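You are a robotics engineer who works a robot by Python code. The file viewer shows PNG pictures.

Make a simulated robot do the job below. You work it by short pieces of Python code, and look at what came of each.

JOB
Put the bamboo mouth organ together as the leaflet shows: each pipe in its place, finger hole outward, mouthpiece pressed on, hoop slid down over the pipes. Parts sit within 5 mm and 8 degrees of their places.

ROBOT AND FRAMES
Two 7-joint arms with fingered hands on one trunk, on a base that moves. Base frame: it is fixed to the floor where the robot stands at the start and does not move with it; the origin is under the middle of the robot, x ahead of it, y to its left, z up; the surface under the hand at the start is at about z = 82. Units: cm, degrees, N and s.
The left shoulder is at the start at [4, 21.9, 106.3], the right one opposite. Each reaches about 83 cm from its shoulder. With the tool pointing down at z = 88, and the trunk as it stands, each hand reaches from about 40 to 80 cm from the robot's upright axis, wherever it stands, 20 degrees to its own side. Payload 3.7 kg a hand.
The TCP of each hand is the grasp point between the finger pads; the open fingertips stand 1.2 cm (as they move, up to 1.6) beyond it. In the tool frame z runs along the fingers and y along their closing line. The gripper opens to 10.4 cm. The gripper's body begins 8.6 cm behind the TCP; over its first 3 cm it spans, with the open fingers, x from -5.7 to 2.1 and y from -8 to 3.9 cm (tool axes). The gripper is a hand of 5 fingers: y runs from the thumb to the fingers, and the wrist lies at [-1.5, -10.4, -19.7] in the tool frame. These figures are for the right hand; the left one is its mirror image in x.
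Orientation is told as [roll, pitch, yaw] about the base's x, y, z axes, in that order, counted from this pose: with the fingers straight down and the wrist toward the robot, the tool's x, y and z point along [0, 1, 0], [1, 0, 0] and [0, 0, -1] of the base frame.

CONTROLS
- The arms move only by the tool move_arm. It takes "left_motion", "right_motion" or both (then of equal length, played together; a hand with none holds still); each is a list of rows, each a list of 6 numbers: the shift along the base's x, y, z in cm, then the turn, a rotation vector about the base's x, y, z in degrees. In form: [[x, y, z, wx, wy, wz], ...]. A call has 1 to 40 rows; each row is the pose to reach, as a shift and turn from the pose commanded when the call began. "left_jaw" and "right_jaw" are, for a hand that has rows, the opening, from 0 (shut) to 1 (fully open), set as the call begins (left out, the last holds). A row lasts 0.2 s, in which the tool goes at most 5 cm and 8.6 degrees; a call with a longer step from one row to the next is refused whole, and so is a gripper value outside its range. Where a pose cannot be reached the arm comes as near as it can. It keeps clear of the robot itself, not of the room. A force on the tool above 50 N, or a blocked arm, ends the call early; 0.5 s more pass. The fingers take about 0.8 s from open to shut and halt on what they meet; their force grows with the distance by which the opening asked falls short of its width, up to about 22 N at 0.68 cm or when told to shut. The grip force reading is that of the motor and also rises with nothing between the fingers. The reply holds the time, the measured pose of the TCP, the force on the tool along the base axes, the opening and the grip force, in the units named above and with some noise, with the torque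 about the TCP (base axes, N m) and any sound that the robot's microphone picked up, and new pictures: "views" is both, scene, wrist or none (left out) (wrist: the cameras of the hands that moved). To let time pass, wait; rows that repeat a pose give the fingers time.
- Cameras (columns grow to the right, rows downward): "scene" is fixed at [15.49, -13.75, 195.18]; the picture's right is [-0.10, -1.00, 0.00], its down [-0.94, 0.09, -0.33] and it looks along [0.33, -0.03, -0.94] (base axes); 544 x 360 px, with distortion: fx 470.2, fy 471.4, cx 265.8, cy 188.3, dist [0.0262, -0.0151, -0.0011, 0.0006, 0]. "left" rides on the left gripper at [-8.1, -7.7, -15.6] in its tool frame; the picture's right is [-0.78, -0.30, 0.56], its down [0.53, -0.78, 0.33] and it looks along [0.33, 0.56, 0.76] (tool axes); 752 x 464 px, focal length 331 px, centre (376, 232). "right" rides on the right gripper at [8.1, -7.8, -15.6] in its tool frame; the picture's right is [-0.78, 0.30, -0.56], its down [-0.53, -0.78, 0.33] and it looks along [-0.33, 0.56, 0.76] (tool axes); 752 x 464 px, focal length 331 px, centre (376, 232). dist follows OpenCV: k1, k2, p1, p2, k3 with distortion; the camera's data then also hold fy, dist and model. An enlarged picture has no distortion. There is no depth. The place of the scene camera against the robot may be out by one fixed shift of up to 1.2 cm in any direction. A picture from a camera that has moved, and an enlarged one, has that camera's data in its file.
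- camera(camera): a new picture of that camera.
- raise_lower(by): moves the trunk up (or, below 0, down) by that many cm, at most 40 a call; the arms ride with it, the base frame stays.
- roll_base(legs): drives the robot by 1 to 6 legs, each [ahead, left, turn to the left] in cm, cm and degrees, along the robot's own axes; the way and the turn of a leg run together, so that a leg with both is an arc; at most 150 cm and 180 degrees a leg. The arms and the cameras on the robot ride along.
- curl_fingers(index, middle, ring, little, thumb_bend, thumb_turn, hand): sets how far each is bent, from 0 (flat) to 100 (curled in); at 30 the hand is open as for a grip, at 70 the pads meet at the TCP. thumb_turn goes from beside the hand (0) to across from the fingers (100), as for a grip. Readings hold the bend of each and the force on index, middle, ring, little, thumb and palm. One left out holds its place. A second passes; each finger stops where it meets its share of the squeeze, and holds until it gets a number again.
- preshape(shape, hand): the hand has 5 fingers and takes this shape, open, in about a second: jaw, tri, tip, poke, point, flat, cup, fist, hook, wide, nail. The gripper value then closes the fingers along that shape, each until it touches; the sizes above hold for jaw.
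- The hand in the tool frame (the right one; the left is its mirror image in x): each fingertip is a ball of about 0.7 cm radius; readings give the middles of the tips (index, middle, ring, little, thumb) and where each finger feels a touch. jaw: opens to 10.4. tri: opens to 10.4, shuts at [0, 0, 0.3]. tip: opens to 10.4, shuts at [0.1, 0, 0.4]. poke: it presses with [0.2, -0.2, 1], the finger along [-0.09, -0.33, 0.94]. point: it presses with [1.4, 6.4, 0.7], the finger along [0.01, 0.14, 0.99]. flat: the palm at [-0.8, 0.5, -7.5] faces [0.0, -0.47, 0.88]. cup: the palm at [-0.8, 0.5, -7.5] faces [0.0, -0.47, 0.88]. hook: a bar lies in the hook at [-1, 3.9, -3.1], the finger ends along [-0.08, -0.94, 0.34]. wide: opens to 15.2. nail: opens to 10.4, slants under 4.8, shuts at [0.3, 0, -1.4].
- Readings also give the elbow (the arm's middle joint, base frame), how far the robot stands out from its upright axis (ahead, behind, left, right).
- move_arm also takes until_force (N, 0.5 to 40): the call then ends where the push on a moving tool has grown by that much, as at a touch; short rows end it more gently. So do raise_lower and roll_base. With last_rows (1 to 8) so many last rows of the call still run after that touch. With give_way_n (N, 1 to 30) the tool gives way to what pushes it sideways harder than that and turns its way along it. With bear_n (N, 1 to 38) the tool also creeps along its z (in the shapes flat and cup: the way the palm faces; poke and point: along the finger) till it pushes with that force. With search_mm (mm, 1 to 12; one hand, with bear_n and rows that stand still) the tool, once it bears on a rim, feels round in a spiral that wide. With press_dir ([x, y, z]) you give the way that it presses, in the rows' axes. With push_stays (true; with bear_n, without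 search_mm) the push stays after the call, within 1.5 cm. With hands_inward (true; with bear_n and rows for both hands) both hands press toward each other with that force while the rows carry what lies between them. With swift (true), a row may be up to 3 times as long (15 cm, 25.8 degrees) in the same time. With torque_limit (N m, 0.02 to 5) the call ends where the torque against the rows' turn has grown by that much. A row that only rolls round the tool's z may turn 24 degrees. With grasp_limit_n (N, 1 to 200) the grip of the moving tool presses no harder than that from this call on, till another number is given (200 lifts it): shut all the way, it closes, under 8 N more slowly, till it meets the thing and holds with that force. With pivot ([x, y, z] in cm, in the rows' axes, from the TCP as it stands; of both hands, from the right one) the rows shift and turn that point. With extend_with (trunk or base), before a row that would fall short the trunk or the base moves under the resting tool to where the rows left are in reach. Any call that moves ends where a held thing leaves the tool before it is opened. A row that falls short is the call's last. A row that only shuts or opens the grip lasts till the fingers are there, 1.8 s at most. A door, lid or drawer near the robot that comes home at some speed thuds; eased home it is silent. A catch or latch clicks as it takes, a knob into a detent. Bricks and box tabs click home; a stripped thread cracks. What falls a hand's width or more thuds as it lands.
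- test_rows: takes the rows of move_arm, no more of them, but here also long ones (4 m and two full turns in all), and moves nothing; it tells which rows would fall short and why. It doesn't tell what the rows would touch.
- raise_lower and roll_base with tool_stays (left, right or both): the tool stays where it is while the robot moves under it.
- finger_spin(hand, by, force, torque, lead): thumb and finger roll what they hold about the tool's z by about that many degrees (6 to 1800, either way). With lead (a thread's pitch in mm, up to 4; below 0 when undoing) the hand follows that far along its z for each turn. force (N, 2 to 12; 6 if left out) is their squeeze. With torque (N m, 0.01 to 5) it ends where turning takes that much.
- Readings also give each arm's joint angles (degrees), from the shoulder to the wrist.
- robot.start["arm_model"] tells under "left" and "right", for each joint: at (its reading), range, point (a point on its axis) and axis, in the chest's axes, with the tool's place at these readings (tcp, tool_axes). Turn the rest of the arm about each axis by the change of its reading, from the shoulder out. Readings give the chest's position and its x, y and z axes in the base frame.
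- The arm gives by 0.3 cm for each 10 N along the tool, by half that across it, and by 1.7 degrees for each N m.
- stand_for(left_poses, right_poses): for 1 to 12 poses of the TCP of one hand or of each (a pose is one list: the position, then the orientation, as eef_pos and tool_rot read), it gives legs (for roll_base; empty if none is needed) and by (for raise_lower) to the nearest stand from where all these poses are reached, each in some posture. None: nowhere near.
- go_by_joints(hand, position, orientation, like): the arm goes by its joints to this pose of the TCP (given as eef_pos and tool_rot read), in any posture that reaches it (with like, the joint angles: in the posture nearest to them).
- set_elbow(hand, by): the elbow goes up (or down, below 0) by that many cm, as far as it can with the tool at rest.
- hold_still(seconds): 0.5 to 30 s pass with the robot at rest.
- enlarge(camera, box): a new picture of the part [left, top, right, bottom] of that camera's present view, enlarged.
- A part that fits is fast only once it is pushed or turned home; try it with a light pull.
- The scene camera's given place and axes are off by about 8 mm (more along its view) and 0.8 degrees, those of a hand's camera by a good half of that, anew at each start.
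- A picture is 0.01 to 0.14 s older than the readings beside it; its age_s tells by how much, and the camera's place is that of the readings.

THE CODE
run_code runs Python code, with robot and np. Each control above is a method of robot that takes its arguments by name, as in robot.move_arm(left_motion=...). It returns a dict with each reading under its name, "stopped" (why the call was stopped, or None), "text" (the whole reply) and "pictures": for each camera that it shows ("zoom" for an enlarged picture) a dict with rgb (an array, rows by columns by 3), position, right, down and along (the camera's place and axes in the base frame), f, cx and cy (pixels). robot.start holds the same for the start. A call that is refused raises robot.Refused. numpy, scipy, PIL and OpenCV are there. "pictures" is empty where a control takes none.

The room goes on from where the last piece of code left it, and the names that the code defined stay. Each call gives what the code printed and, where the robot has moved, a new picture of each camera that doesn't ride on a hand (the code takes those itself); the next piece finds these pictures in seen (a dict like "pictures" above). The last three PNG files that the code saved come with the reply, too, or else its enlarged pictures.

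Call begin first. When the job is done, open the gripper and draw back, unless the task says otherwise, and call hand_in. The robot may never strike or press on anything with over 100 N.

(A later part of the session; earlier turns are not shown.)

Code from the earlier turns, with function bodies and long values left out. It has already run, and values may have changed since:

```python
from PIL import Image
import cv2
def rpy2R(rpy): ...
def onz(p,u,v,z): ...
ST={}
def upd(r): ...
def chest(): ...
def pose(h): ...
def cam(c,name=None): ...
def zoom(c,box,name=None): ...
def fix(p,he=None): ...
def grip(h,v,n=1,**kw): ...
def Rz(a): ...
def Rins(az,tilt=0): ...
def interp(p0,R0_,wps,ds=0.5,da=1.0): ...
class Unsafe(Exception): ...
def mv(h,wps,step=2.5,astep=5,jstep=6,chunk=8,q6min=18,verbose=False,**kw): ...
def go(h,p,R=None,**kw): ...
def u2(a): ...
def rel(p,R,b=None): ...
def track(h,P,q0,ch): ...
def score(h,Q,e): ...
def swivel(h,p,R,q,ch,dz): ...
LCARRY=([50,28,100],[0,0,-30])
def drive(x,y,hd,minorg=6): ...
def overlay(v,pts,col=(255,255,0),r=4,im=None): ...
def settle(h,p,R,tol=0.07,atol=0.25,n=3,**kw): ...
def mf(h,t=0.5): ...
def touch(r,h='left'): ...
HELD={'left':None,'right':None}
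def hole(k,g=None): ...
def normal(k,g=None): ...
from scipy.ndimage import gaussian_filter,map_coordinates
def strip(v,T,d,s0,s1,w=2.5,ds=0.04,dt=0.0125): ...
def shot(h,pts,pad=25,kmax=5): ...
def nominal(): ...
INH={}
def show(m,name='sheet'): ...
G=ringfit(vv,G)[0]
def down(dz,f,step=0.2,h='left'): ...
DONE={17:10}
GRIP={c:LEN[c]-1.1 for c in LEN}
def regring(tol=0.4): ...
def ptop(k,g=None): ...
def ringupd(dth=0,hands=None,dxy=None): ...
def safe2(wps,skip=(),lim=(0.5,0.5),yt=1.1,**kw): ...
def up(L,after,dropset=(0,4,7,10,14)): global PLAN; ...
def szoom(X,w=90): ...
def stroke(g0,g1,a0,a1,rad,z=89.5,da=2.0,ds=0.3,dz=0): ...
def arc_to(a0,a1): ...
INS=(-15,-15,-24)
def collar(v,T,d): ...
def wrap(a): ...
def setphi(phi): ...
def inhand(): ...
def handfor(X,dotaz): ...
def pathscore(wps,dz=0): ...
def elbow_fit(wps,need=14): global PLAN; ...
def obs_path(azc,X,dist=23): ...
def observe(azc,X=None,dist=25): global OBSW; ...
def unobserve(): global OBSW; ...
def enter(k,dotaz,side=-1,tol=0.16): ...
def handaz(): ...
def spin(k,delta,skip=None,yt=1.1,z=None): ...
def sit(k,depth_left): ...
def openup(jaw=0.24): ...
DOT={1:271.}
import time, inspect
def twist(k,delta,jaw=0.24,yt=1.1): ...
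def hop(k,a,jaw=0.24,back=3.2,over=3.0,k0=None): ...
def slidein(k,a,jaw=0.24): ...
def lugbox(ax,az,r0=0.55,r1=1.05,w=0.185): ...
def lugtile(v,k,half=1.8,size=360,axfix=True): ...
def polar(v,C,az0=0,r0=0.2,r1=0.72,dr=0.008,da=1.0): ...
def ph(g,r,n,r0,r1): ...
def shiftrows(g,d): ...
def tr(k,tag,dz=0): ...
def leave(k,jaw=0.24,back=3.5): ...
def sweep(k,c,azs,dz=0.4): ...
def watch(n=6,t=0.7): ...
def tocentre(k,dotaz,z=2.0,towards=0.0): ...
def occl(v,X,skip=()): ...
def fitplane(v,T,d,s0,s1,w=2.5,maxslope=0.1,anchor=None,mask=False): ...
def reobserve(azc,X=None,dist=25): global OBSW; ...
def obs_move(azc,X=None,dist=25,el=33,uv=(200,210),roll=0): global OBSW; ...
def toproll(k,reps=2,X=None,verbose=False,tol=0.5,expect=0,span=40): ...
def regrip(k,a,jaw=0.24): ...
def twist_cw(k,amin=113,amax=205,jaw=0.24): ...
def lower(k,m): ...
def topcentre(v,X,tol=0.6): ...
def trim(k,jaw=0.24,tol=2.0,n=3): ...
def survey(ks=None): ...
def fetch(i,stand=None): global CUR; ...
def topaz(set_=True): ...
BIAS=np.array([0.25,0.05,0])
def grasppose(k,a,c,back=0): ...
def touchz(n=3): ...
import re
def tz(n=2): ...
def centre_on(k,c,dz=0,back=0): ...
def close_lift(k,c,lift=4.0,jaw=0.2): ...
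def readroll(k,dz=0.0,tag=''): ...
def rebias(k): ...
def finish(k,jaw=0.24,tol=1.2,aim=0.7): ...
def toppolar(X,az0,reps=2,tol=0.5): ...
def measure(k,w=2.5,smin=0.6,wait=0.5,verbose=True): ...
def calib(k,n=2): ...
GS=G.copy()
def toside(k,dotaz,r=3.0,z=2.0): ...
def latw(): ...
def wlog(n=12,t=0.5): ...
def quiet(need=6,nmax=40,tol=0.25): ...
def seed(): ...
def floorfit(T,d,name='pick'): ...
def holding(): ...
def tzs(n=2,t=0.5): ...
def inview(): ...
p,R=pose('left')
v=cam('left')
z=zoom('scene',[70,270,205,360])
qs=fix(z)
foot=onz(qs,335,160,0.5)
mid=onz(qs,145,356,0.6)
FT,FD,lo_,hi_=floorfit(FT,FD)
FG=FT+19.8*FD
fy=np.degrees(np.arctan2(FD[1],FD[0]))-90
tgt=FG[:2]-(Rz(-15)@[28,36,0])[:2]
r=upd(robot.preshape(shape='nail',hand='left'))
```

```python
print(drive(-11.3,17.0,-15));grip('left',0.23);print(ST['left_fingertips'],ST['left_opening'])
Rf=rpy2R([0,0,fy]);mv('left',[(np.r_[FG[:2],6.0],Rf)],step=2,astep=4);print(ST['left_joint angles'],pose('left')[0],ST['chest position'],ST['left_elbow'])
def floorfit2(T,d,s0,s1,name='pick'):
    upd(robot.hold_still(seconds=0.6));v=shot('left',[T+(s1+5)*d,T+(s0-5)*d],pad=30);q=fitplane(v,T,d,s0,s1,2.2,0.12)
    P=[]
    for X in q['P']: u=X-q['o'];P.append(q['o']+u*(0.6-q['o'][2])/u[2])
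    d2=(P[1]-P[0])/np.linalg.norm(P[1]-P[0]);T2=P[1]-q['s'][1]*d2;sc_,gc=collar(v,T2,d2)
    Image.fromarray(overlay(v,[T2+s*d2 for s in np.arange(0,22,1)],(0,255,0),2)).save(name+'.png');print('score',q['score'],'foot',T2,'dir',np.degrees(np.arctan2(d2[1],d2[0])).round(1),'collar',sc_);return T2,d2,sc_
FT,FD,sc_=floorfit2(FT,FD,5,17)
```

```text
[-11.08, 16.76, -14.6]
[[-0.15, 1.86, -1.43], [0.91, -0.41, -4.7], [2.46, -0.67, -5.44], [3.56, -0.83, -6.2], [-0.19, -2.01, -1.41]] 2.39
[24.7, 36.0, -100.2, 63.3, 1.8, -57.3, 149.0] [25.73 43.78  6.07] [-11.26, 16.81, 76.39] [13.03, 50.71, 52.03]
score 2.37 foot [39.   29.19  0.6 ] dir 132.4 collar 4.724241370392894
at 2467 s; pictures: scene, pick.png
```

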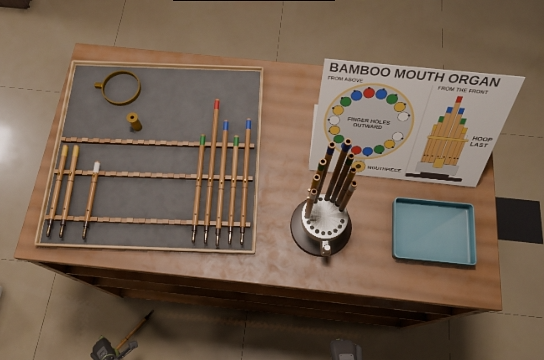

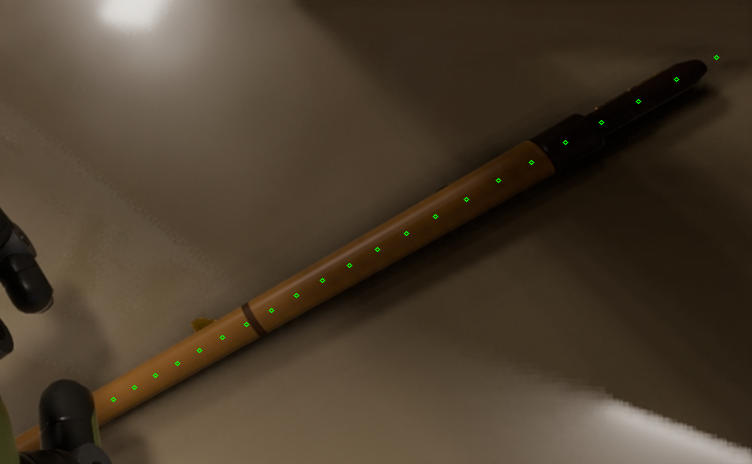

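```python
FT=FT+0.42*FD;FG=FT+19.6*FD;fy=np.degrees(np.arctan2(FD[1],FD[0]))-90;Rf=rpy2R([0,0,fy])
go('left',np.r_[FG[:2],0.9],Rf,step=1.2);print(settle('left',np.r_[FG[:2],0.7],Rf),ST['left_joint angles'])
r=down(1.8,2.0,0.15);print(pose('left')[0],touch(r))
r=upd(robot.move_arm(left_motion=[[0,0,0,0,0,0]]*4,bear_n=3));print(pose('left')[0],touch(r),ST['left_finger forces'])
r=upd(robot.move_arm(left_motion=[[0,0,0,0,0,0]]*6,bear_n=3,left_jaw=0.0,grasp_limit_n=5));print(pose('left')[0],touch(r),ST['left_finger forces'],ST['left_fingertips'],ST['left_opening'])
Image.fromarray(np.asarray(zoom('left',[300,150,560,400])['rgb'])).save('c1.png')
upd(robot.move_arm(left_motion=[[0,0,0.8,0,0,0],[0,0,1.6,0,0,0]]));r=upd(robot.hold_still(seconds=1));print(pose('left')[0],touch(r),ST['left_finger forces'],ST['left_fingertips'],ST['left_opening'])
Image.fromarray(np.asarray(zoom('left',[250,80,752,420])['rgb'])).save('c2.png')
```

```text
(array([-0.09, -0.13, -0.13]), array([ 0.09,  0.35, -0.19])) [20.7, 24.0, -100.6, 38.5, -0.4, -45.1, 153.0]
down 1.57 of 1.8 F [-0.5, -0.2, 0.4] stop True []
[25.56 44.11 -0.74] ['left_touch: [[-0.63, 1.43, -0.63], -, -, -, -]']
[25.65 44.15 -0.69] ['left_touch: [[-0.59, 1.4, -0.67], -, -, -, -]'] [3.2, 0.0, 0.0, 0.0, 0.2, 0.0]
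[25.56 44.1  -0.76] ['left_touch: [[-0.43, 0.76, -1.17], -, -, -, [-0.28, -0.86, -1.49]]'] [8.4, 0.0, 0.1, 0.1, 6.4, 0.1] [[-0.41, 0.86, -1.48], [0.87, -0.34, -5.48], [2.55, -0.77, -6.31], [3.54, -0.69, -6.69], [-0.3, -1.3, -1.52]] 0.82
[25.63 44.12  0.79] ['left_touch: [[-0.36, 0.45, -1.43], -, -, -, [-0.31, -0.67, -1.51]]'] [4.3, 0.0, 0.1, 0.0, 4.2, 0.1] [[-0.31, 0.98, -1.46], [0.86, -0.3, -5.67], [2.49, -0.57, -6.42], [3.72, -0.61, -6.95], [-0.3, -1.3, -1.52]] 0.74
at 2478 s; pictures: scene, c1.png, c2.png
```

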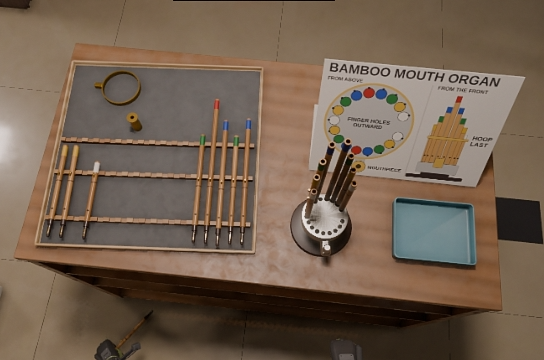

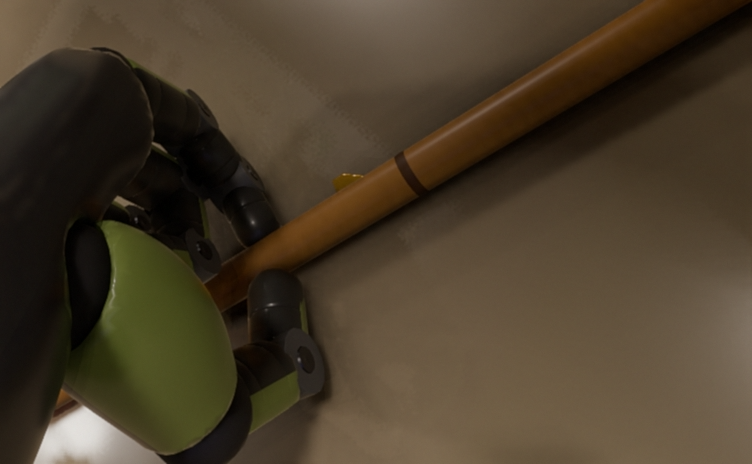

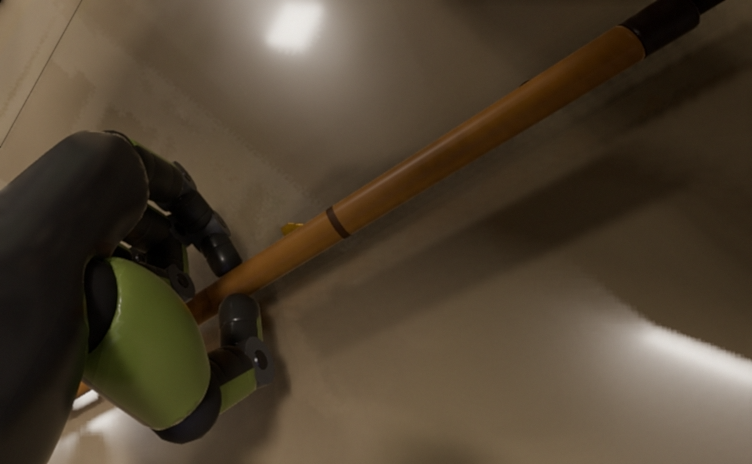

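```python
r=down(1.6,3,0.2);grip('left',0.23);go('left',pose('left')[0]+[0,0,2.2],step=0.8)
FT,FD,sc_=floorfit2(FT,FD,5,17);FT=FT+(sc_-4.3)*FD
def nailpick(s,force=14):
    FG=FT+(s+0.3)*FD;fy=np.degrees(np.arctan2(FD[1],FD[0]))-90;Rf=rpy2R([0,0,fy])
    go('left',np.r_[FG[:2],0.7],Rf,step=1.0);print(settle('left',np.r_[FG[:2],0.5],Rf))
    r=down(1.6,2.0,0.15);upd(robot.move_arm(left_motion=[[0,0,0,0,0,0]]*4,bear_n=3))
    r=upd(robot.move_arm(left_motion=[[0,0,0,0,0,0]]*6,bear_n=3,left_jaw=0.0,grasp_limit_n=5));print(touch(r))
    upd(robot.move_arm(left_motion=[[0,0,0.15,0,0,0],[0,0,0.3,0,0,0]]));r=upd(robot.hold_still(seconds=0.5));print(touch(r),ST['left_fingertips'][0],ST['left_fingertips'][4])
    r=grip('left',0.0,grasp_limit_n=force,n=4);print(touch(r),ST['left_finger forces'])
    upd(robot.move_arm(left_motion=[[0,0,0.8,0,0,0],[0,0,1.6,0,0,0]]));r=upd(robot.hold_still(seconds=1));print(pose('left')[0],touch(r),ST['left_finger forces'],ST['left_fingertips'][0],ST['left_fingertips'][4])
nailpick(20.5)
Image.fromarray(np.asarray(zoom('left',[250,80,752,420])['rgb'])).save('c2.png')
```

```text
down 1.54 of 1.6 F [-0.1, 0.4, 0.5] stop True []
score 2.22 foot [38.43 29.22  0.6 ] dir 131.4 collar 4.454768999252641
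(array([ 0.05, -0.17,  0.  ]), array([-0.07,  0.07,  0.02]))
down 1.12 of 1.6 F [-0.5, -0.2, 0.0] stop True []
['left_touch: [[-0.47, 0.67, -1.03], -, -, -, [-0.29, -0.92, -1.41]]']
['left_touch: [[-0.48, 0.45, -1.27], -, -, -, [-0.31, -0.98, -1.4]]'] [-0.41, 0.79, -1.39] [-0.29, -1.51, -1.48]
['left_touch: [[-0.35, 0.31, -1.22], -, -, -, [-0.16, -0.9, -1.29]]'] [14.6, 0.0, 0.0, 0.0, 13.7, 0.0]
[24.54 45.02  1.13] ['left_touch: [[-0.4, 0.34, -1.2], -, -, -, [-0.32, -0.84, -1.3]]'] [14.0, 0.1, 0.0, 0.0, 13.1, 0.0] [-0.51, 0.76, -1.33] [-0.35, -1.23, -1.5]
at 2495 s; pictures: scene, pick.png, c2.png
```

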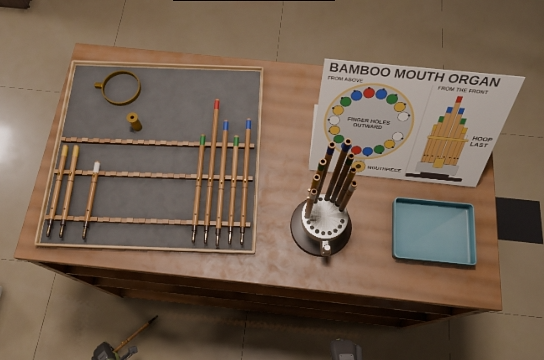

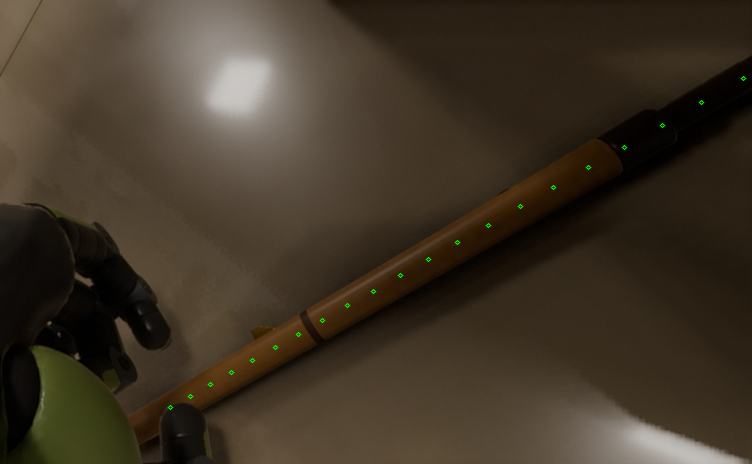

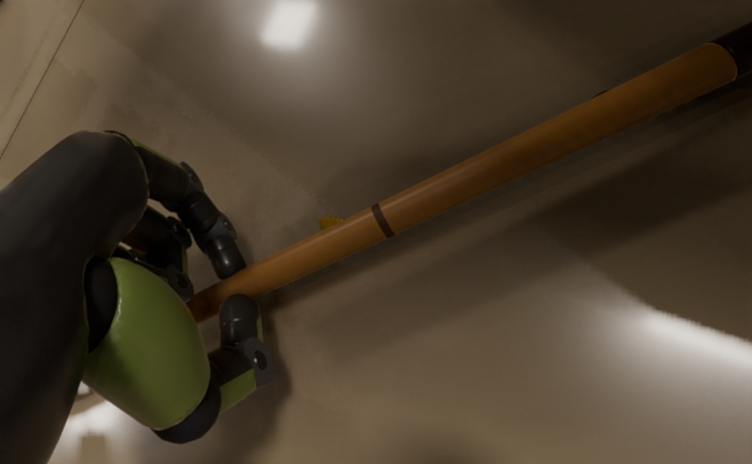

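```python
def wedge(n=4,t=1.0):
    Z=[]
    for _ in range(n):
        r=upd(robot.hold_still(seconds=t));tt=touch(r);v=[[float(x) for x in s.split(',')] for s in re.findall(r'\[([-\d., ]+)\]',tt[0])] if tt else [];f=np.array(ST['left_fingertips'])
        if len(v)>=2: Z.append([(v[0][2]+v[-1][2])/2,(f[0,2]+f[4,2])/2,f[4,0]-f[0,0]])
    return np.round(np.mean(Z,0),2) if Z else None
for it in range(10):
    w=wedge();print(w,ST['left_finger forces'])
    if w is None: break
Image.fromarray(np.asarray(zoom('left',[250,80,752,420])['rgb'])).save('c2.png')
```

```text
[-1.26 -1.42  0.09] [13.8, 0.0, 0.0, 0.0, 12.9, 0.1]
[-1.24 -1.38  0.02] [14.7, 0.1, 0.0, 0.0, 13.9, 0.1]
[-1.19 -1.34  0.02] [15.6, 0.0, 0.1, 0.0, 14.7, 0.1]
[-1.21 -1.36  0.1 ] [15.5, 0.1, 0.0, 0.0, 14.7, 0.0]
[-1.2  -1.36  0.1 ] [15.5, 0.0, 0.0, 0.0, 14.7, 0.0]
[-1.19 -1.36  0.1 ] [16.0, 0.1, 0.0, 0.0, 15.3, 0.0]
[-1.2  -1.36  0.1 ] [16.1, 0.0, 0.0, 0.0, 15.3, 0.1]
[-1.2  -1.36  0.1 ] [16.1, 0.1, 0.0, 0.0, 15.3, 0.0]
[-1.2  -1.36  0.1 ] [16.1, 0.0, 0.0, 0.0, 15.3, 0.0]
[-1.24 -1.37  0.28] [13.7, 0.1, 0.1, 0.1, 13.1, 0.1]
at 2535 s; pictures: scene, c2.png
```

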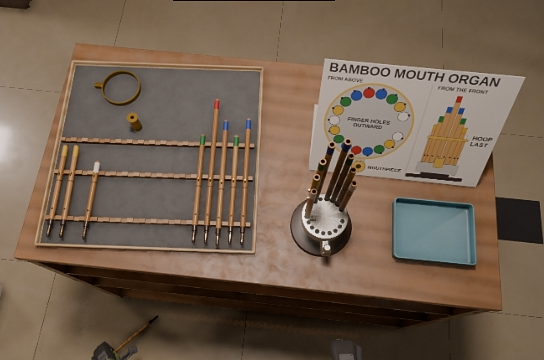

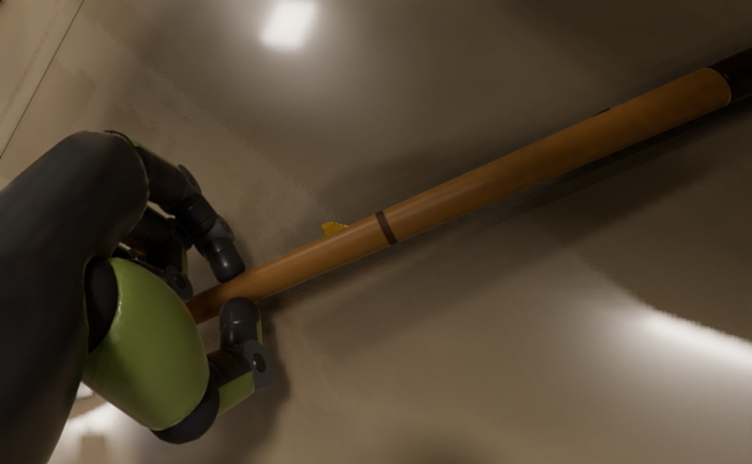

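```python
GP=np.array([-0.4,-0.25,-1.3]);GP0=np.array([0,0,0.38])
def nominal():
    p,R=pose('left');d=R[:,0];return p+R@GP-HELD['left']*d,d
def seed():
    off,sc=latw();p,R=pose('left');L=HELD['left'];print('seed',off,sc)
    if sc>2.0:
        droop=0.0009*L*L if GP[2]>0 else 0;T=GP+[-L,off+0.5*droop,droop];d=GP-T;d/=np.linalg.norm(d);INH['T']=GP-INH.get('Lc',L)*d;INH['d']=d
def latw():
    T,d=nominal();L=HELD['left'];p,R=pose('left');v=zoom('left',[380,60,752,340]);v['h']='left'
    q=fitplane(v,T,d,max(L-16,4.6),L-3.5,3.2,0.3,(L,0.6));y=R[:,1]
    return round(float(-(q['N']@(T-q['o']))/(q['N']@y)),2),float(q['score'])
MEASURE_SRC=inspect.getsource(measure).replace("R@[0,0,0.38]","R@GP");exec(MEASURE_SRC)
HELD['left']=20.5;INH.clear();setphi(110);CUR=7
holding();p,R=pose('left');mv('left',[(p+[-4,2,4],Rz(-25)@R)],step=1.5,astep=4);holding();print(wedge(1,0.5),latw(),ST['left_joint angles'])
mv('left',[(np.array([19.5,49,20.]),rpy2R([0,0,8]))],step=2.5,astep=5);holding()
r=upd(robot.raise_lower(by=31.3));holding();print(r['stopped'],wedge(1,0.5),latw(),pose('left')[0],ST['chest position'])
mv('left',[(np.array([24,51,85.]),rpy2R([0,0,-5])),rel([40,42,97],[0,0,-8]),rel(*LCARRY)],step=3,astep=5);holding();print(wedge(1,0.5),latw(),ST['left_joint angles'],pose('right')[0])
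```

```text
[-1.27 -1.4   0.3 ] (-3.4, 2.67) [18.6, 42.3, -106.0, 64.9, -25.4, -48.8, 153.5]
None [-1.3  -1.38  0.02] (0.55, 2.55) [19.41 48.91 51.25] [-11.29, 16.83, 107.52]
Traceback (most recent call last):
  File "code189", line 17, in <module>
    mv('left',[(np.array([24,51,85.]),rpy2R([0,0,-5])),rel([40,42,97],[0,0,-8]),rel(*LCARRY)],step=3,astep=5);holding();print(wedge(1,0.5),latw(),ST['left_joint angles'],pose('right')[0])
    ~~^^^^^^^^^^^^^^^^^^^^^^^^^^^^^^^^^^^^^^^^^^^^^^^^^^^^^^^^^^^^^^^^^^^^^^^^^^^^^^^^^^^^^^^^^^^^^^^^^^^^^^^
  File "code26", line 26, in mv
    if abs(q[5])<q6min and abs(q[5])<abs(ST[h+'_joint angles'][5])-2: raise Unsafe('near wrist singularity %s at %s'%(np.round(q),p))
                                                                      ^^^^^^^^^^^^^^^^^^^^^^^^^^^^^^^^^^^^^^^^^^^^^^^^^^^^^^^^^^^^^^^
Unsafe: near wrist singularity [ 24. 134. -65. 144.  26. -17.  89.] at [24. 51. 85.]
at 2546 s; pictures: scene, 4270_zoom.png, 4275_zoom.png
```

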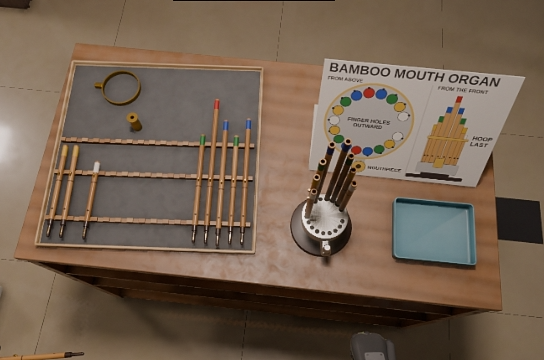

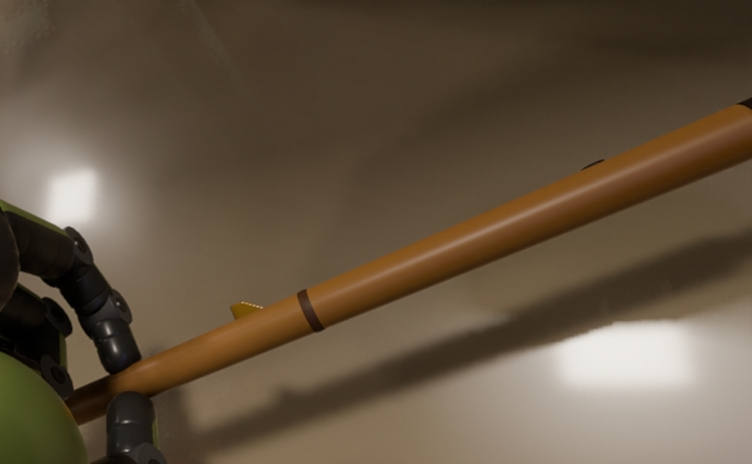

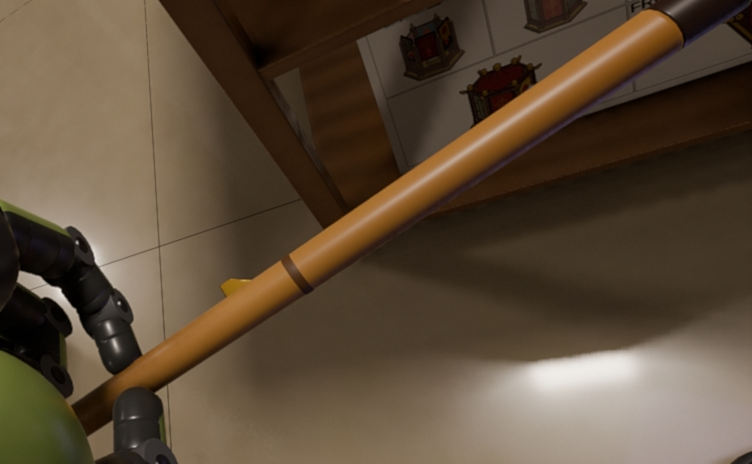

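```python
p,R=pose('left');print(p,ST['left_joint angles'],ST['left_elbow'])
best=[]
for x,y in((30,60),(30,66),(33,58),(26,68)):
  for dz in(0,-6,-12):
    W=[(np.array([x,y,max(p[2],80.)]),rpy2R([0,0,-5])),(np.array([x+5,y-3,95.]),rpy2R([0,0,-12])),rel(*LCARRY)]
    q=np.array(ST['left_joint angles']);q=swivel('left',p,R,q,chest(),dz) if dz else q
    Q,e=track('left',interp(p,R,W,3,5),q,chest());best.append((round(score('left',Q,e),1),x,y,dz,np.round(Q[-1]),round(Q[:,3].max()),round(np.abs(Q[:,5]).min())))
for b in best: print(b)
```

```text
[22.58 50.41 74.77] [36.6, 113.2, -90.5, 140.5, -0.2, -35.5, 101.1] [-0.13, 67.7, 116.34]
(np.float64(-13.1), 30, 60, 0, array([-21., 146.,   6., 102., -18.,  29., 148.]), 137, 2)
(np.float64(4.5), 30, 60, -6, array([ 64.,  52., -29., 102.,  75., -95.,   5.]), 137, 19)
(np.float64(10.2), 30, 60, -12, array([ 91.,  65., -69., 102.,  90., -75.,   8.]), 137, 37)
(np.float64(-14.5), 30, 66, 0, array([-21., 146.,   6., 102., -18.,  29., 148.]), 137, 0)
(np.float64(-13.2), 30, 66, -6, array([-21., 146.,   6., 102., -18.,  29., 148.]), 137, 2)
(np.float64(10.4), 30, 66, -12, array([ 85.,  64., -61., 102.,  88., -78.,   8.]), 137, 30)
(np.float64(-14.6), 33, 58, 0, array([-21., 146.,   6., 102., -18.,  29., 148.]), 137, 0)
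(np.float64(10.5), 33, 58, -6, array([ 76.,  60., -47., 102.,  83., -84.,   7.]), 137, 29)
(np.float64(10.5), 33, 58, -12, array([ 99.,  66., -80., 102.,  93., -71.,   8.]), 137, 41)
(np.float64(-12.6), 26, 68, 0, array([-21., 146.,   6., 102., -18.,  29., 148.]), 137, 2)
(np.float64(-10.8), 26, 68, -6, array([-21., 146.,   6., 102., -18.,  29., 148.]), 137, 4)
(np.float64(8.5), 26, 68, -12, array([ 74.,  60., -45., 102.,  83., -85.,   7.]), 137, 24)
at 2546 s; pictures: none, as the robot has not moved
```

```python
upd(robot.set_elbow(hand='left',by=-12));holding();print(ST['left_joint angles'],ST['left_elbow'])
p,R=pose('left');W=[(np.array([33,58,80.]),rpy2R([0,0,-5])),(np.array([38,55,95.]),rpy2R([0,0,-12])),rel(*LCARRY)]
Q,e=track('left',interp(p,R,W,3,5),np.array(ST['left_joint angles']),chest());print(score('left',Q,e))
if score('left',Q,e)<6: raise Unsafe('path')
mv('left',W,step=3,astep=5);holding();print(wedge(1,0.5),ST['left_joint angles'],pose('right')[0],ST['chest position'])
print(drive(*INS));holding()
def lowgrasp(k,a,L,dz=0): 
    R=Rins(a-180);return hole(k)+BIAS+[0,0,L-2.93+dz]-R@GP,R
up(20.5,[lowgrasp(13,160,20.5,4),lowgrasp(13,160,20.5,0)]);holding();print(wedge(1,0.5));seed()
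```

```text
[95.9, 124.8, -129.4, 140.4, 29.9, -44.1, 52.4] [-11.09, 67.1, 104.63]
10.823729651897835
[-1.14 -1.34 -0.08] [99.0, 65.8, -78.6, 101.2, 93.5, -71.7, 7.0] [ 15.24 -31.34  94.71] [-11.26, 16.73, 107.62]
[-15.49, -14.76, -24.4]
drops [(13, 4), (13, 7), (13, 10), (8, 14), (4, 0)]
[-1.12 -1.4   0.15]
seed -1.18 2.51
at 2565 s; pictures: scene, 4296_zoom.png
```

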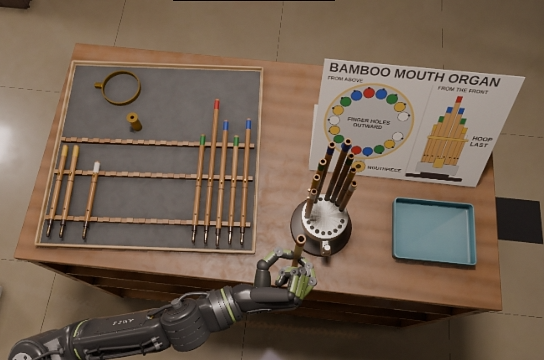

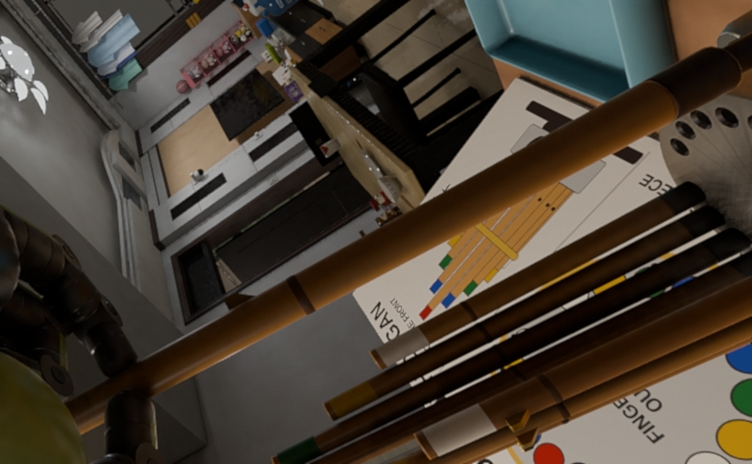

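```python
toside(13,262,2.5,1.8)
observe(196);regring();seed();m=calib(13,1);print(wedge(1,0.5))
m=enter(13,262,side=1)
r=down(m['e'][2]+2.93+0.4,2.5,0.2);print(pose('left')[0],mf('left'));m=measure(13,w=1.3,smin=3);show(m)
```

```text
obs (29, 0, (200, 210), array([ 7.9 , 11.95, 20.54]))
ring [ 44.82 -30.02  91.55   4.08 -93.7 ] n 8 err 0.43
seed -1.38 2.6
BAD rad 2.65 tan -0.08 z 2.15 tilt [0.5 0.3] dot 262.0 sc 1.6 2.1 res 0.6 axial [0.65] dotaz None Lc 19.85
BAD rad 2.65 tan -0.08 z 2.16 tilt [0.5 0.3] dot 262.0 sc 1.6 2.1 res 0.6 axial [0.66] dotaz None Lc 19.84
BAD rad 2.65 tan -0.08 z 2.15 tilt [0.5 0.3] dot 262.0 sc 1.7 2.1 res 0.6 axial [0.65] dotaz None Lc 19.85
[-1.13 -1.38  0.07]
BAD rad 2.65 tan -0.08 z 2.16 tilt [0.5 0.3] dot 262.0 sc 1.6 2.1 res 0.6 axial [0.66] dotaz None Lc 19.84
BAD rad 2.65 tan -0.08 z 2.16 tilt [0.5 0.3] dot 262.0 sc 1.6 2.1 res 0.6 axial [0.66] dotaz None Lc 19.84
Traceback (most recent call last):
  File "code192", line 3, in <module>
    m=enter(13,262,side=1)
Unsafe: bad fit
at 2576 s; pictures: scene, sheet.png
```

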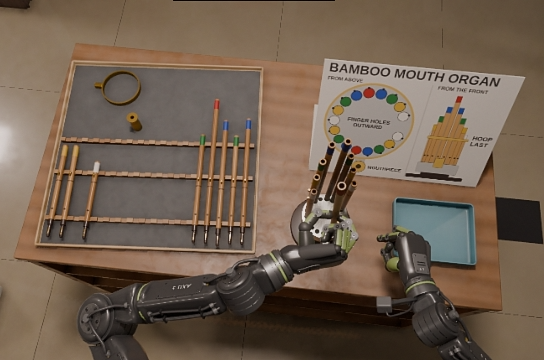

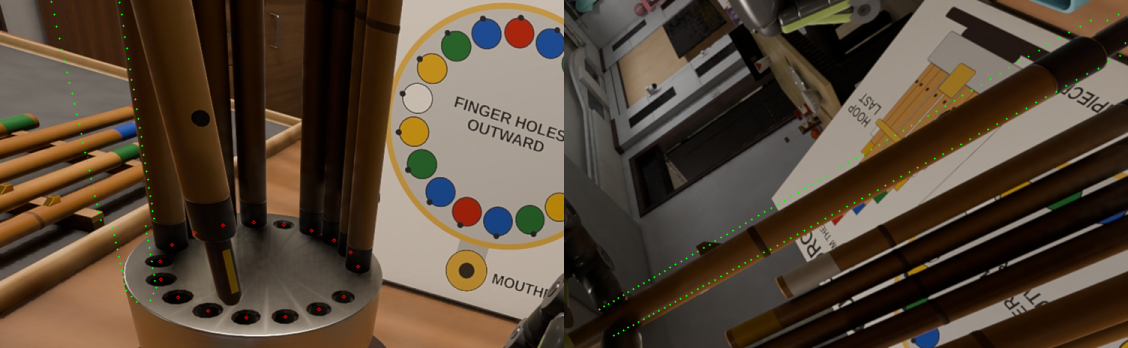

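```python
m=measure(13,wait=0,verbose=False);q=fix(m['vr']);o=q['position'];X=onz(q,232/0.75,303/0.75,93);u=(X-o)/np.linalg.norm(X-o)
pl=m['pl'];lam=(pl['N']@(pl['o']-BIAS*0.7-o))/(pl['N']@u);T=o+lam*u;p,R=pose('left');g=p+R@GP-BIAS*0.7;print(T-hole(13),np.linalg.norm(g-T))
d=(g-T)/np.linalg.norm(g-T);T=g-20.4*d;INH['T']=R.T@(T-p);INH['d']=R.T@d;INH['f']=R.T@u2(225);INH.pop('Lc',None)
m=calib(13,2)
```

```text
[-1.13 -1.35  1.48] 20.67118024584401
ok  rad 0.70 tan 1.51 z 1.57 tilt [-3.3  5.4] dot 225.0 sc 2.7 2.9 res 1.5 axial [-0.16, -0.2] dotaz 227.8 Lc 20.59
ok  rad 0.72 tan 1.50 z 1.57 tilt [-3.3  5.3] dot 225.0 sc 2.7 2.9 res 1.6 axial [0.02, -0.02] dotaz 228.6 Lc 20.58
at 2577 s; pictures: scene, sheet.png
```

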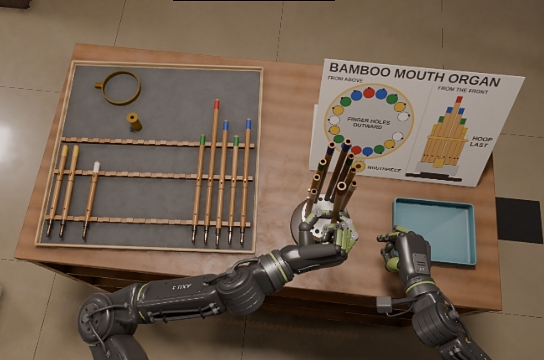

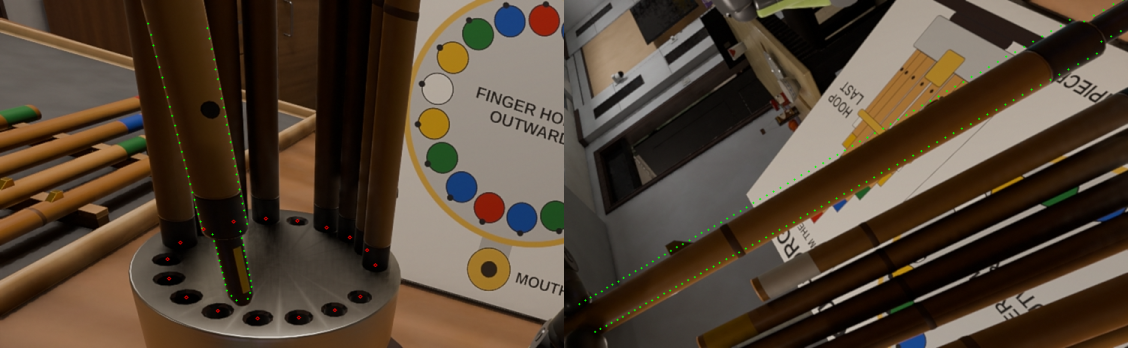

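```python
INH['f']=pose('left')[1].T@u2(228)
m=enter(13,228,side=1)
r=down(m['e'][2]+2.93+0.4,2.5,0.2);print(pose('left')[0],mf('left'));m=measure(13,w=1.3,smin=3);show(m)
```

```text
ok  rad 0.75 tan 1.55 z 1.57 tilt [-3.1  5.5] dot 228.0 sc 2.7 2.9 res 1.7 axial [0.02, -0.03] dotaz 228.1 Lc 20.58
ok  rad 1.87 tan 0.34 z 0.99 tilt [0.2 0.4] dot 227.8 sc 2.5 2.9 res 1.2 axial [-0.04, -0.07] dotaz 226.7 Lc 20.58
ok  rad -0.05 tan -0.14 z 0.38 tilt [-0.2  0. ] dot 228.3 sc 2.6 2.9 res 1.2 axial [0.07, -0.0] dotaz 234.8 Lc 20.58
down 1.46 of 1.5773280664767497 F [0.8, 0.3, 0.2] stop False []
ok  rad -0.18 tan -0.12 z -1.08 tilt [-0.3  0.1] dot 228.4 sc 2.5 2.9 res 1.3 axial [0.08, 0.08] dotaz 228.3 Lc 20.58
down 1.86 of 2.2464007776687414 F [1.0, -0.2, 0.3] stop True []
[ 42.03 -29.75 109.46] [ 0.08 -0.15  0.35]
ok  rad -0.12 tan -0.09 z -2.94 tilt [-0.1 -0. ] dot 228.4 sc 2.7 2.9 res 1.2 axial [-0.01, -0.0] dotaz 228.8 Lc 20.58
at 2587 s; pictures: scene, sheet.png
```

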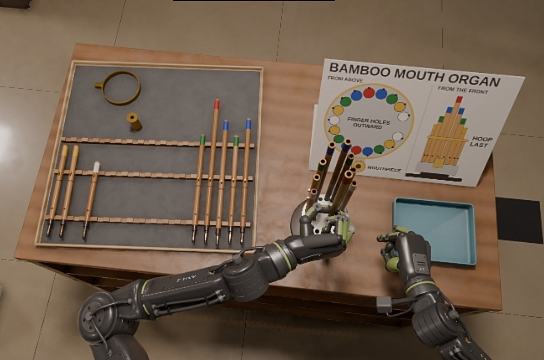

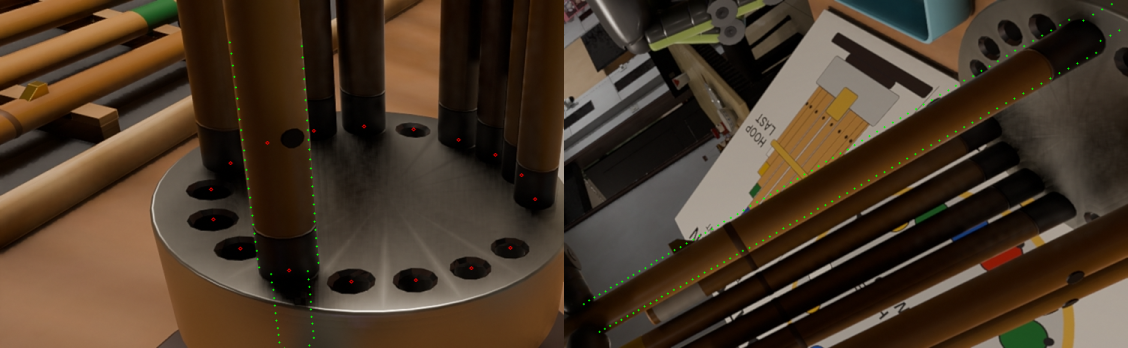

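```python
grip('left',0.0,grasp_limit_n=4,n=4);grip('left',0.27);HELD['left']=None;print(ST['left_fingertips'],mf('left'))
p,R=pose('left');r=go('left',p-6*R[:,2],R,step=0.8,until_force=3);print(r['stopped'])
DONE[13]=7;DOT[13]=228.5;GP=GP0.copy();unobserve();G[:]=GS
ringupd();GS=G.copy();toproll(13,verbose=True,expect=wrap(228.5-normal(13)));survey([k for k in sorted(DONE) if k!=13])
```

```text
[[-0.22, 2.16, -1.42], [0.8, -0.34, -4.79], [2.48, -0.65, -5.72], [3.65, -0.81, -6.54], [-0.22, -2.19, -1.51]] [-0.17 -0.22 -0.18]
None
ring [ 44.91 -29.98  91.55   4.08 -93.89] n 15 {9: 2.5, 8: 7.1}
top 13 {'roll': 67.8, 'cc': 0.66, 'other': (0.59, 158), 'p16': 67.8, 'p12': 68.0, 'off': [-0.07, -0.0]}
rolls {1: (-1.6, 0.55, 0.05, -0.03), 2: (-1.8, 0.47, 0.04, -0.03), 3: (0.2, 0.6, 0.01, -0.0), 4: (0.0, 0.71, 0.0, 0.0), 6: (-0.9, 0.69, 0.0, -0.0), 7: (0.4, 0.74, 0.01, 0.0), 8: (1.8, 0.82, 0.04, 0.0), 9: (-2.8, 0.73, 0.04, 0.0)}
at 2597 s; pictures: scene, s1.png
```

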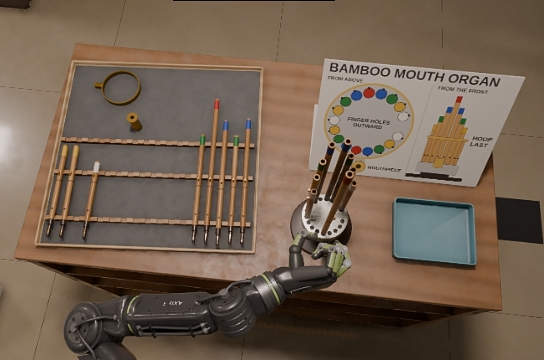

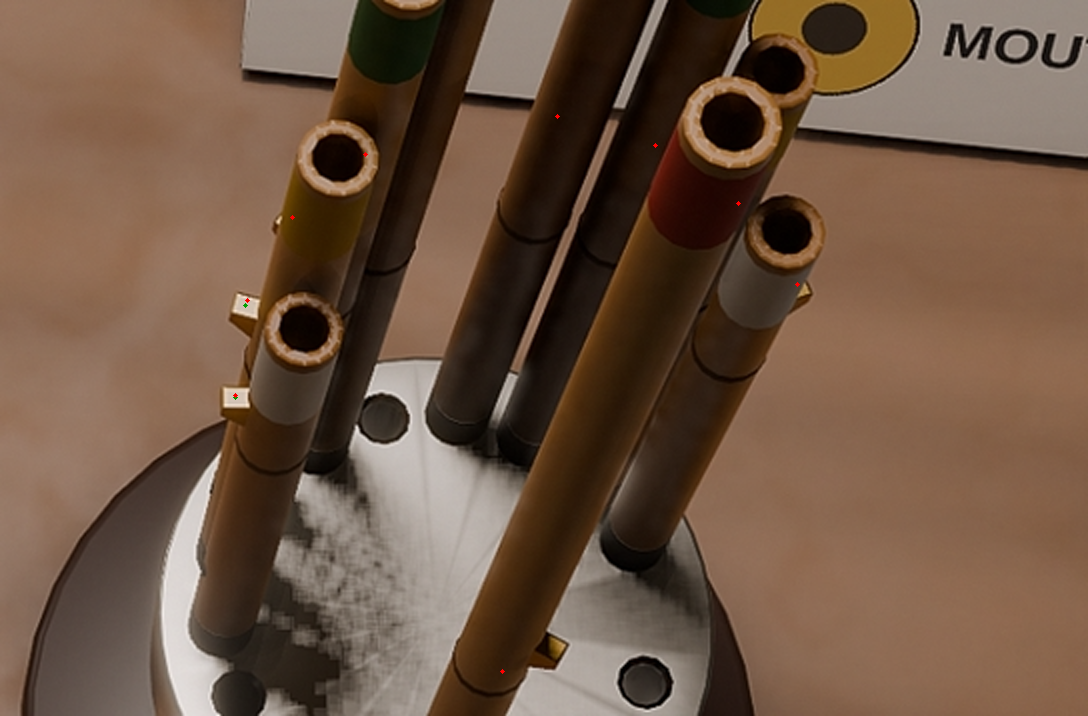

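```python
SHAPE='tri'
def handsph(h,yt=1.1):
    ch=[(0,yt,0.35,.75),(0.05,yt+.4,-.35,.8),(0.1,yt+.75,-1,.85),(0.2,yt+1.4,-2.2,.85),(0.3,yt+2,-3.4,.95)]
    S=[(x+dx*(1+0.12*z),y,z,r) for x,y,z,r in ch for dx in((0.95,-1.0) if SHAPE=='tri' else(0,))]+[(.45,3.2,-5.2,1.05),(0.6,3.0,-7,1.4),
       (0,-yt,0.3,.78),(0,-yt-.6,-.7,.9),(0,-yt-1.2,-1.7,1.0),(0.1,-3.1,-3.3,1.2),(0.2,-3.5,-5,1.7),(0.3,-3.3,-7.5,2.1),(0.2,-3.5,-10,2.2)]
    for x,dz in((-1,0),(-2.6,-.5),(-4.1,-1.4)): S+=[(x,3.1,-2.3+dz,.98),(x,2,-2.8+dz,.85),(x,0.9,-3.3+dz,.85),(x,-.3,-5+dz,.8),(x,3.2,-4.6+dz,1)]
    for x in(-4,-1.7,0.5):
        for y,z in((2.2,-7),(0,-9.5),(-2,-12),(-4.5,-14)): S.append((x,y,z,1.9))
    S+=[(-1.5,-7.1,-15.3,4),(-1.5,-10.4,-19.7,5),(8.1,-7.8,-15.6,2.8),(4,-8.5,-17,1.5)];S=np.array(S,float)
    if h=='left': S[:,0]*=-1
    return S
def tz(n=2): return tzs(n,0.5)
src=inspect.getsource(close_lift).replace("if z1 is None or t[0,1]-t[4,1]<1.6","if z1 is None or t[0,1]-t[4,1]<1.6");exec(src)
print(GRIP)
W=[grasppose(13,140,'R',7)];print(pathscore(W+[grasppose(13,125,'R',3),grasppose(13,125,'R')]+sweep(13,'R',[160,205,160,118])),[pathscore(W+[grasppose(13,125,'R',3),grasppose(13,125,'R')]+sweep(13,'R',[160,205,160,118]),dz) for dz in(3,6,9)])
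elbow_fit(W+[grasppose(13,125,'R',3),grasppose(13,125,'R')]+sweep(13,'R',[160,205,160,118]),12);safe2(W,yt=2.2,step=2.5)
upd(robot.preshape(shape='tri',hand='left'));grip('left',0.24);print(ST['left_fingertips'])
safe2([grasppose(13,125,'R',3.2)],yt=2.0,step=1.5);slidein(13,125)
Image.fromarray(cv2.resize(np.asarray(szoom(ptop(13))['rgb']),None,fx=1.5,fy=1.5,interpolation=cv2.INTER_CUBIC)).save('c1.png')
```

```text
{'R': 36.85, 'B': 32.5, 'G': 27.6, 'Y': 22.849999999999998, 'W': 18.799999999999997}
16 [8, -3, -1]
[[-0.92, 1.99, 0.37], [0.8, 1.87, 0.38], [2.49, -0.67, -5.47], [3.59, -0.79, -6.06], [0.01, -2.11, 0.28]]
grasp clearance 5.42
aim off 0.12 score 2.94
(array([ 0.03, -0.04,  0.01]), array([0.08, 0.06, 0.1 ]))
at 2608 s; pictures: scene, pick.png, c1.png
```

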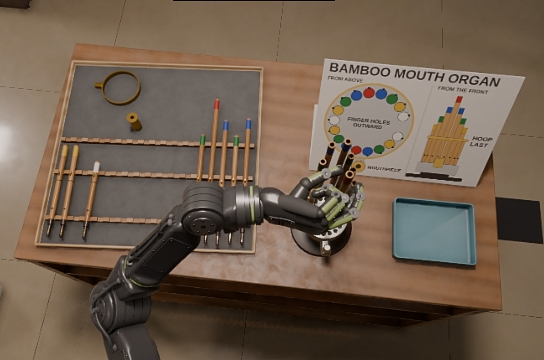

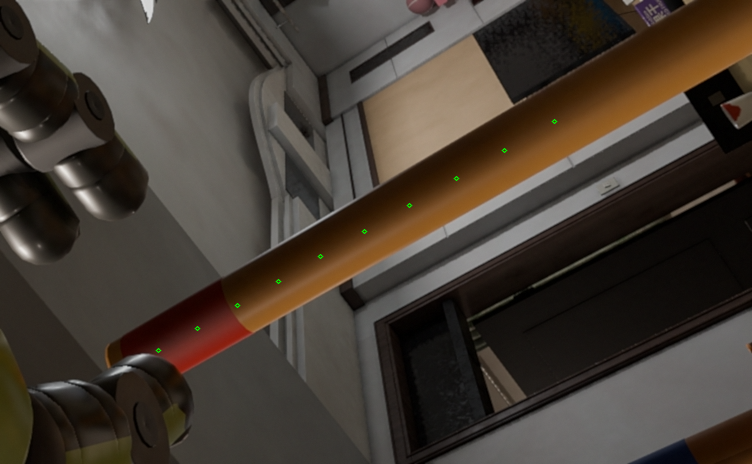

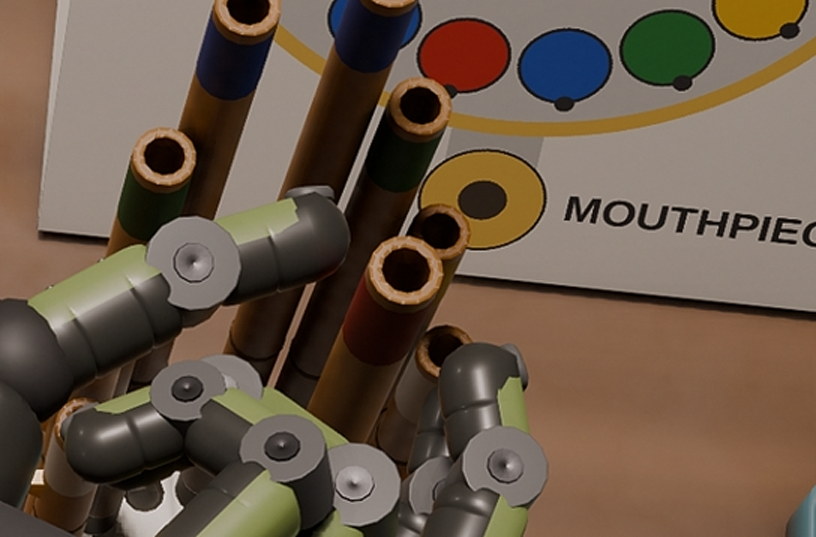

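```python
DOT[13]=normal(13)+67.8
i=close_lift(13,'R',0.35);DONE[13]=i;readroll(13,0.35,'gripped');rebias(13);print(BIAS)
down(-0.7,5,0.3)
for it in range(8):
    print(tzs(3,1.0),inview(),ST['left_finger forces'],np.array(ST['left_fingertips'])[[0,1,4],0]);holding()
down(0.7,3,0.3)
DOT[13]+=spin(13,203-handaz());holding();readroll(13,0.35,'spun');print(tzs(2),inview())
```

```text
grip (13, 125, np.float64(0.02), 0.45, 0.43) [-0.1, -0.09, 0.9]
down -0.43 of -0.35 F [-0.2, -0.5, -0.3] stop False []
    gripped expect 67.8 (70.8, 0.65, (0.58, 161), [-0.11, -0.09])
[0.28 0.04 0.  ]
down -0.41 of -0.7 F [0.0, 0.0, -0.2] stop False []
0.446 (-0.25, -0.88, 2.84) [10.6, 10.0, 0.1, 0.1, 21.1, 0.0] [-0.9   0.9  -0.06]
0.449 (-0.26, -0.84, 2.84) [10.9, 10.3, 0.0, 0.0, 21.7, 0.0] [-0.9   1.08 -0.06]
0.428 (-0.36, -0.92, 2.83) [10.4, 10.7, 0.0, 0.0, 21.1, 0.1] [-0.9   0.77 -0.03]
0.413 (-0.28, -0.94, 2.84) [10.4, 10.6, 0.0, 0.0, 21.0, 0.1] [-0.9   0.77 -0.1 ]
0.435 (-0.29, -1.0, 2.83) [10.5, 9.8, 0.0, 0.0, 19.9, 0.0] [-0.9   0.76 -0.1 ]
0.468 (-0.3, -1.0, 2.84) [10.6, 9.9, 0.0, 0.0, 20.0, 0.0] [-0.9   0.76 -0.1 ]
0.511 (-0.38, -1.0, 2.83) [10.1, 9.7, 0.0, 0.0, 19.4, 0.0] [-0.9   0.76 -0.1 ]
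0.513 (-0.38, -0.98, 2.83) [10.1, 9.7, 0.0, 0.1, 19.4, 0.0] [-0.9   0.76 -0.1 ]
down 0.69 of 0.7 F [-0.6, -0.8, 0.1] stop False []
    spun expect 148.9 (146.7, 0.66, (0.56, -34), [0.21, 0.02])
0.482 (-0.86, -0.92, 2.78)
at 2649 s; pictures: scene, 4482_zoom.png, 4483_zoom.png, 4486_zoom.png
```

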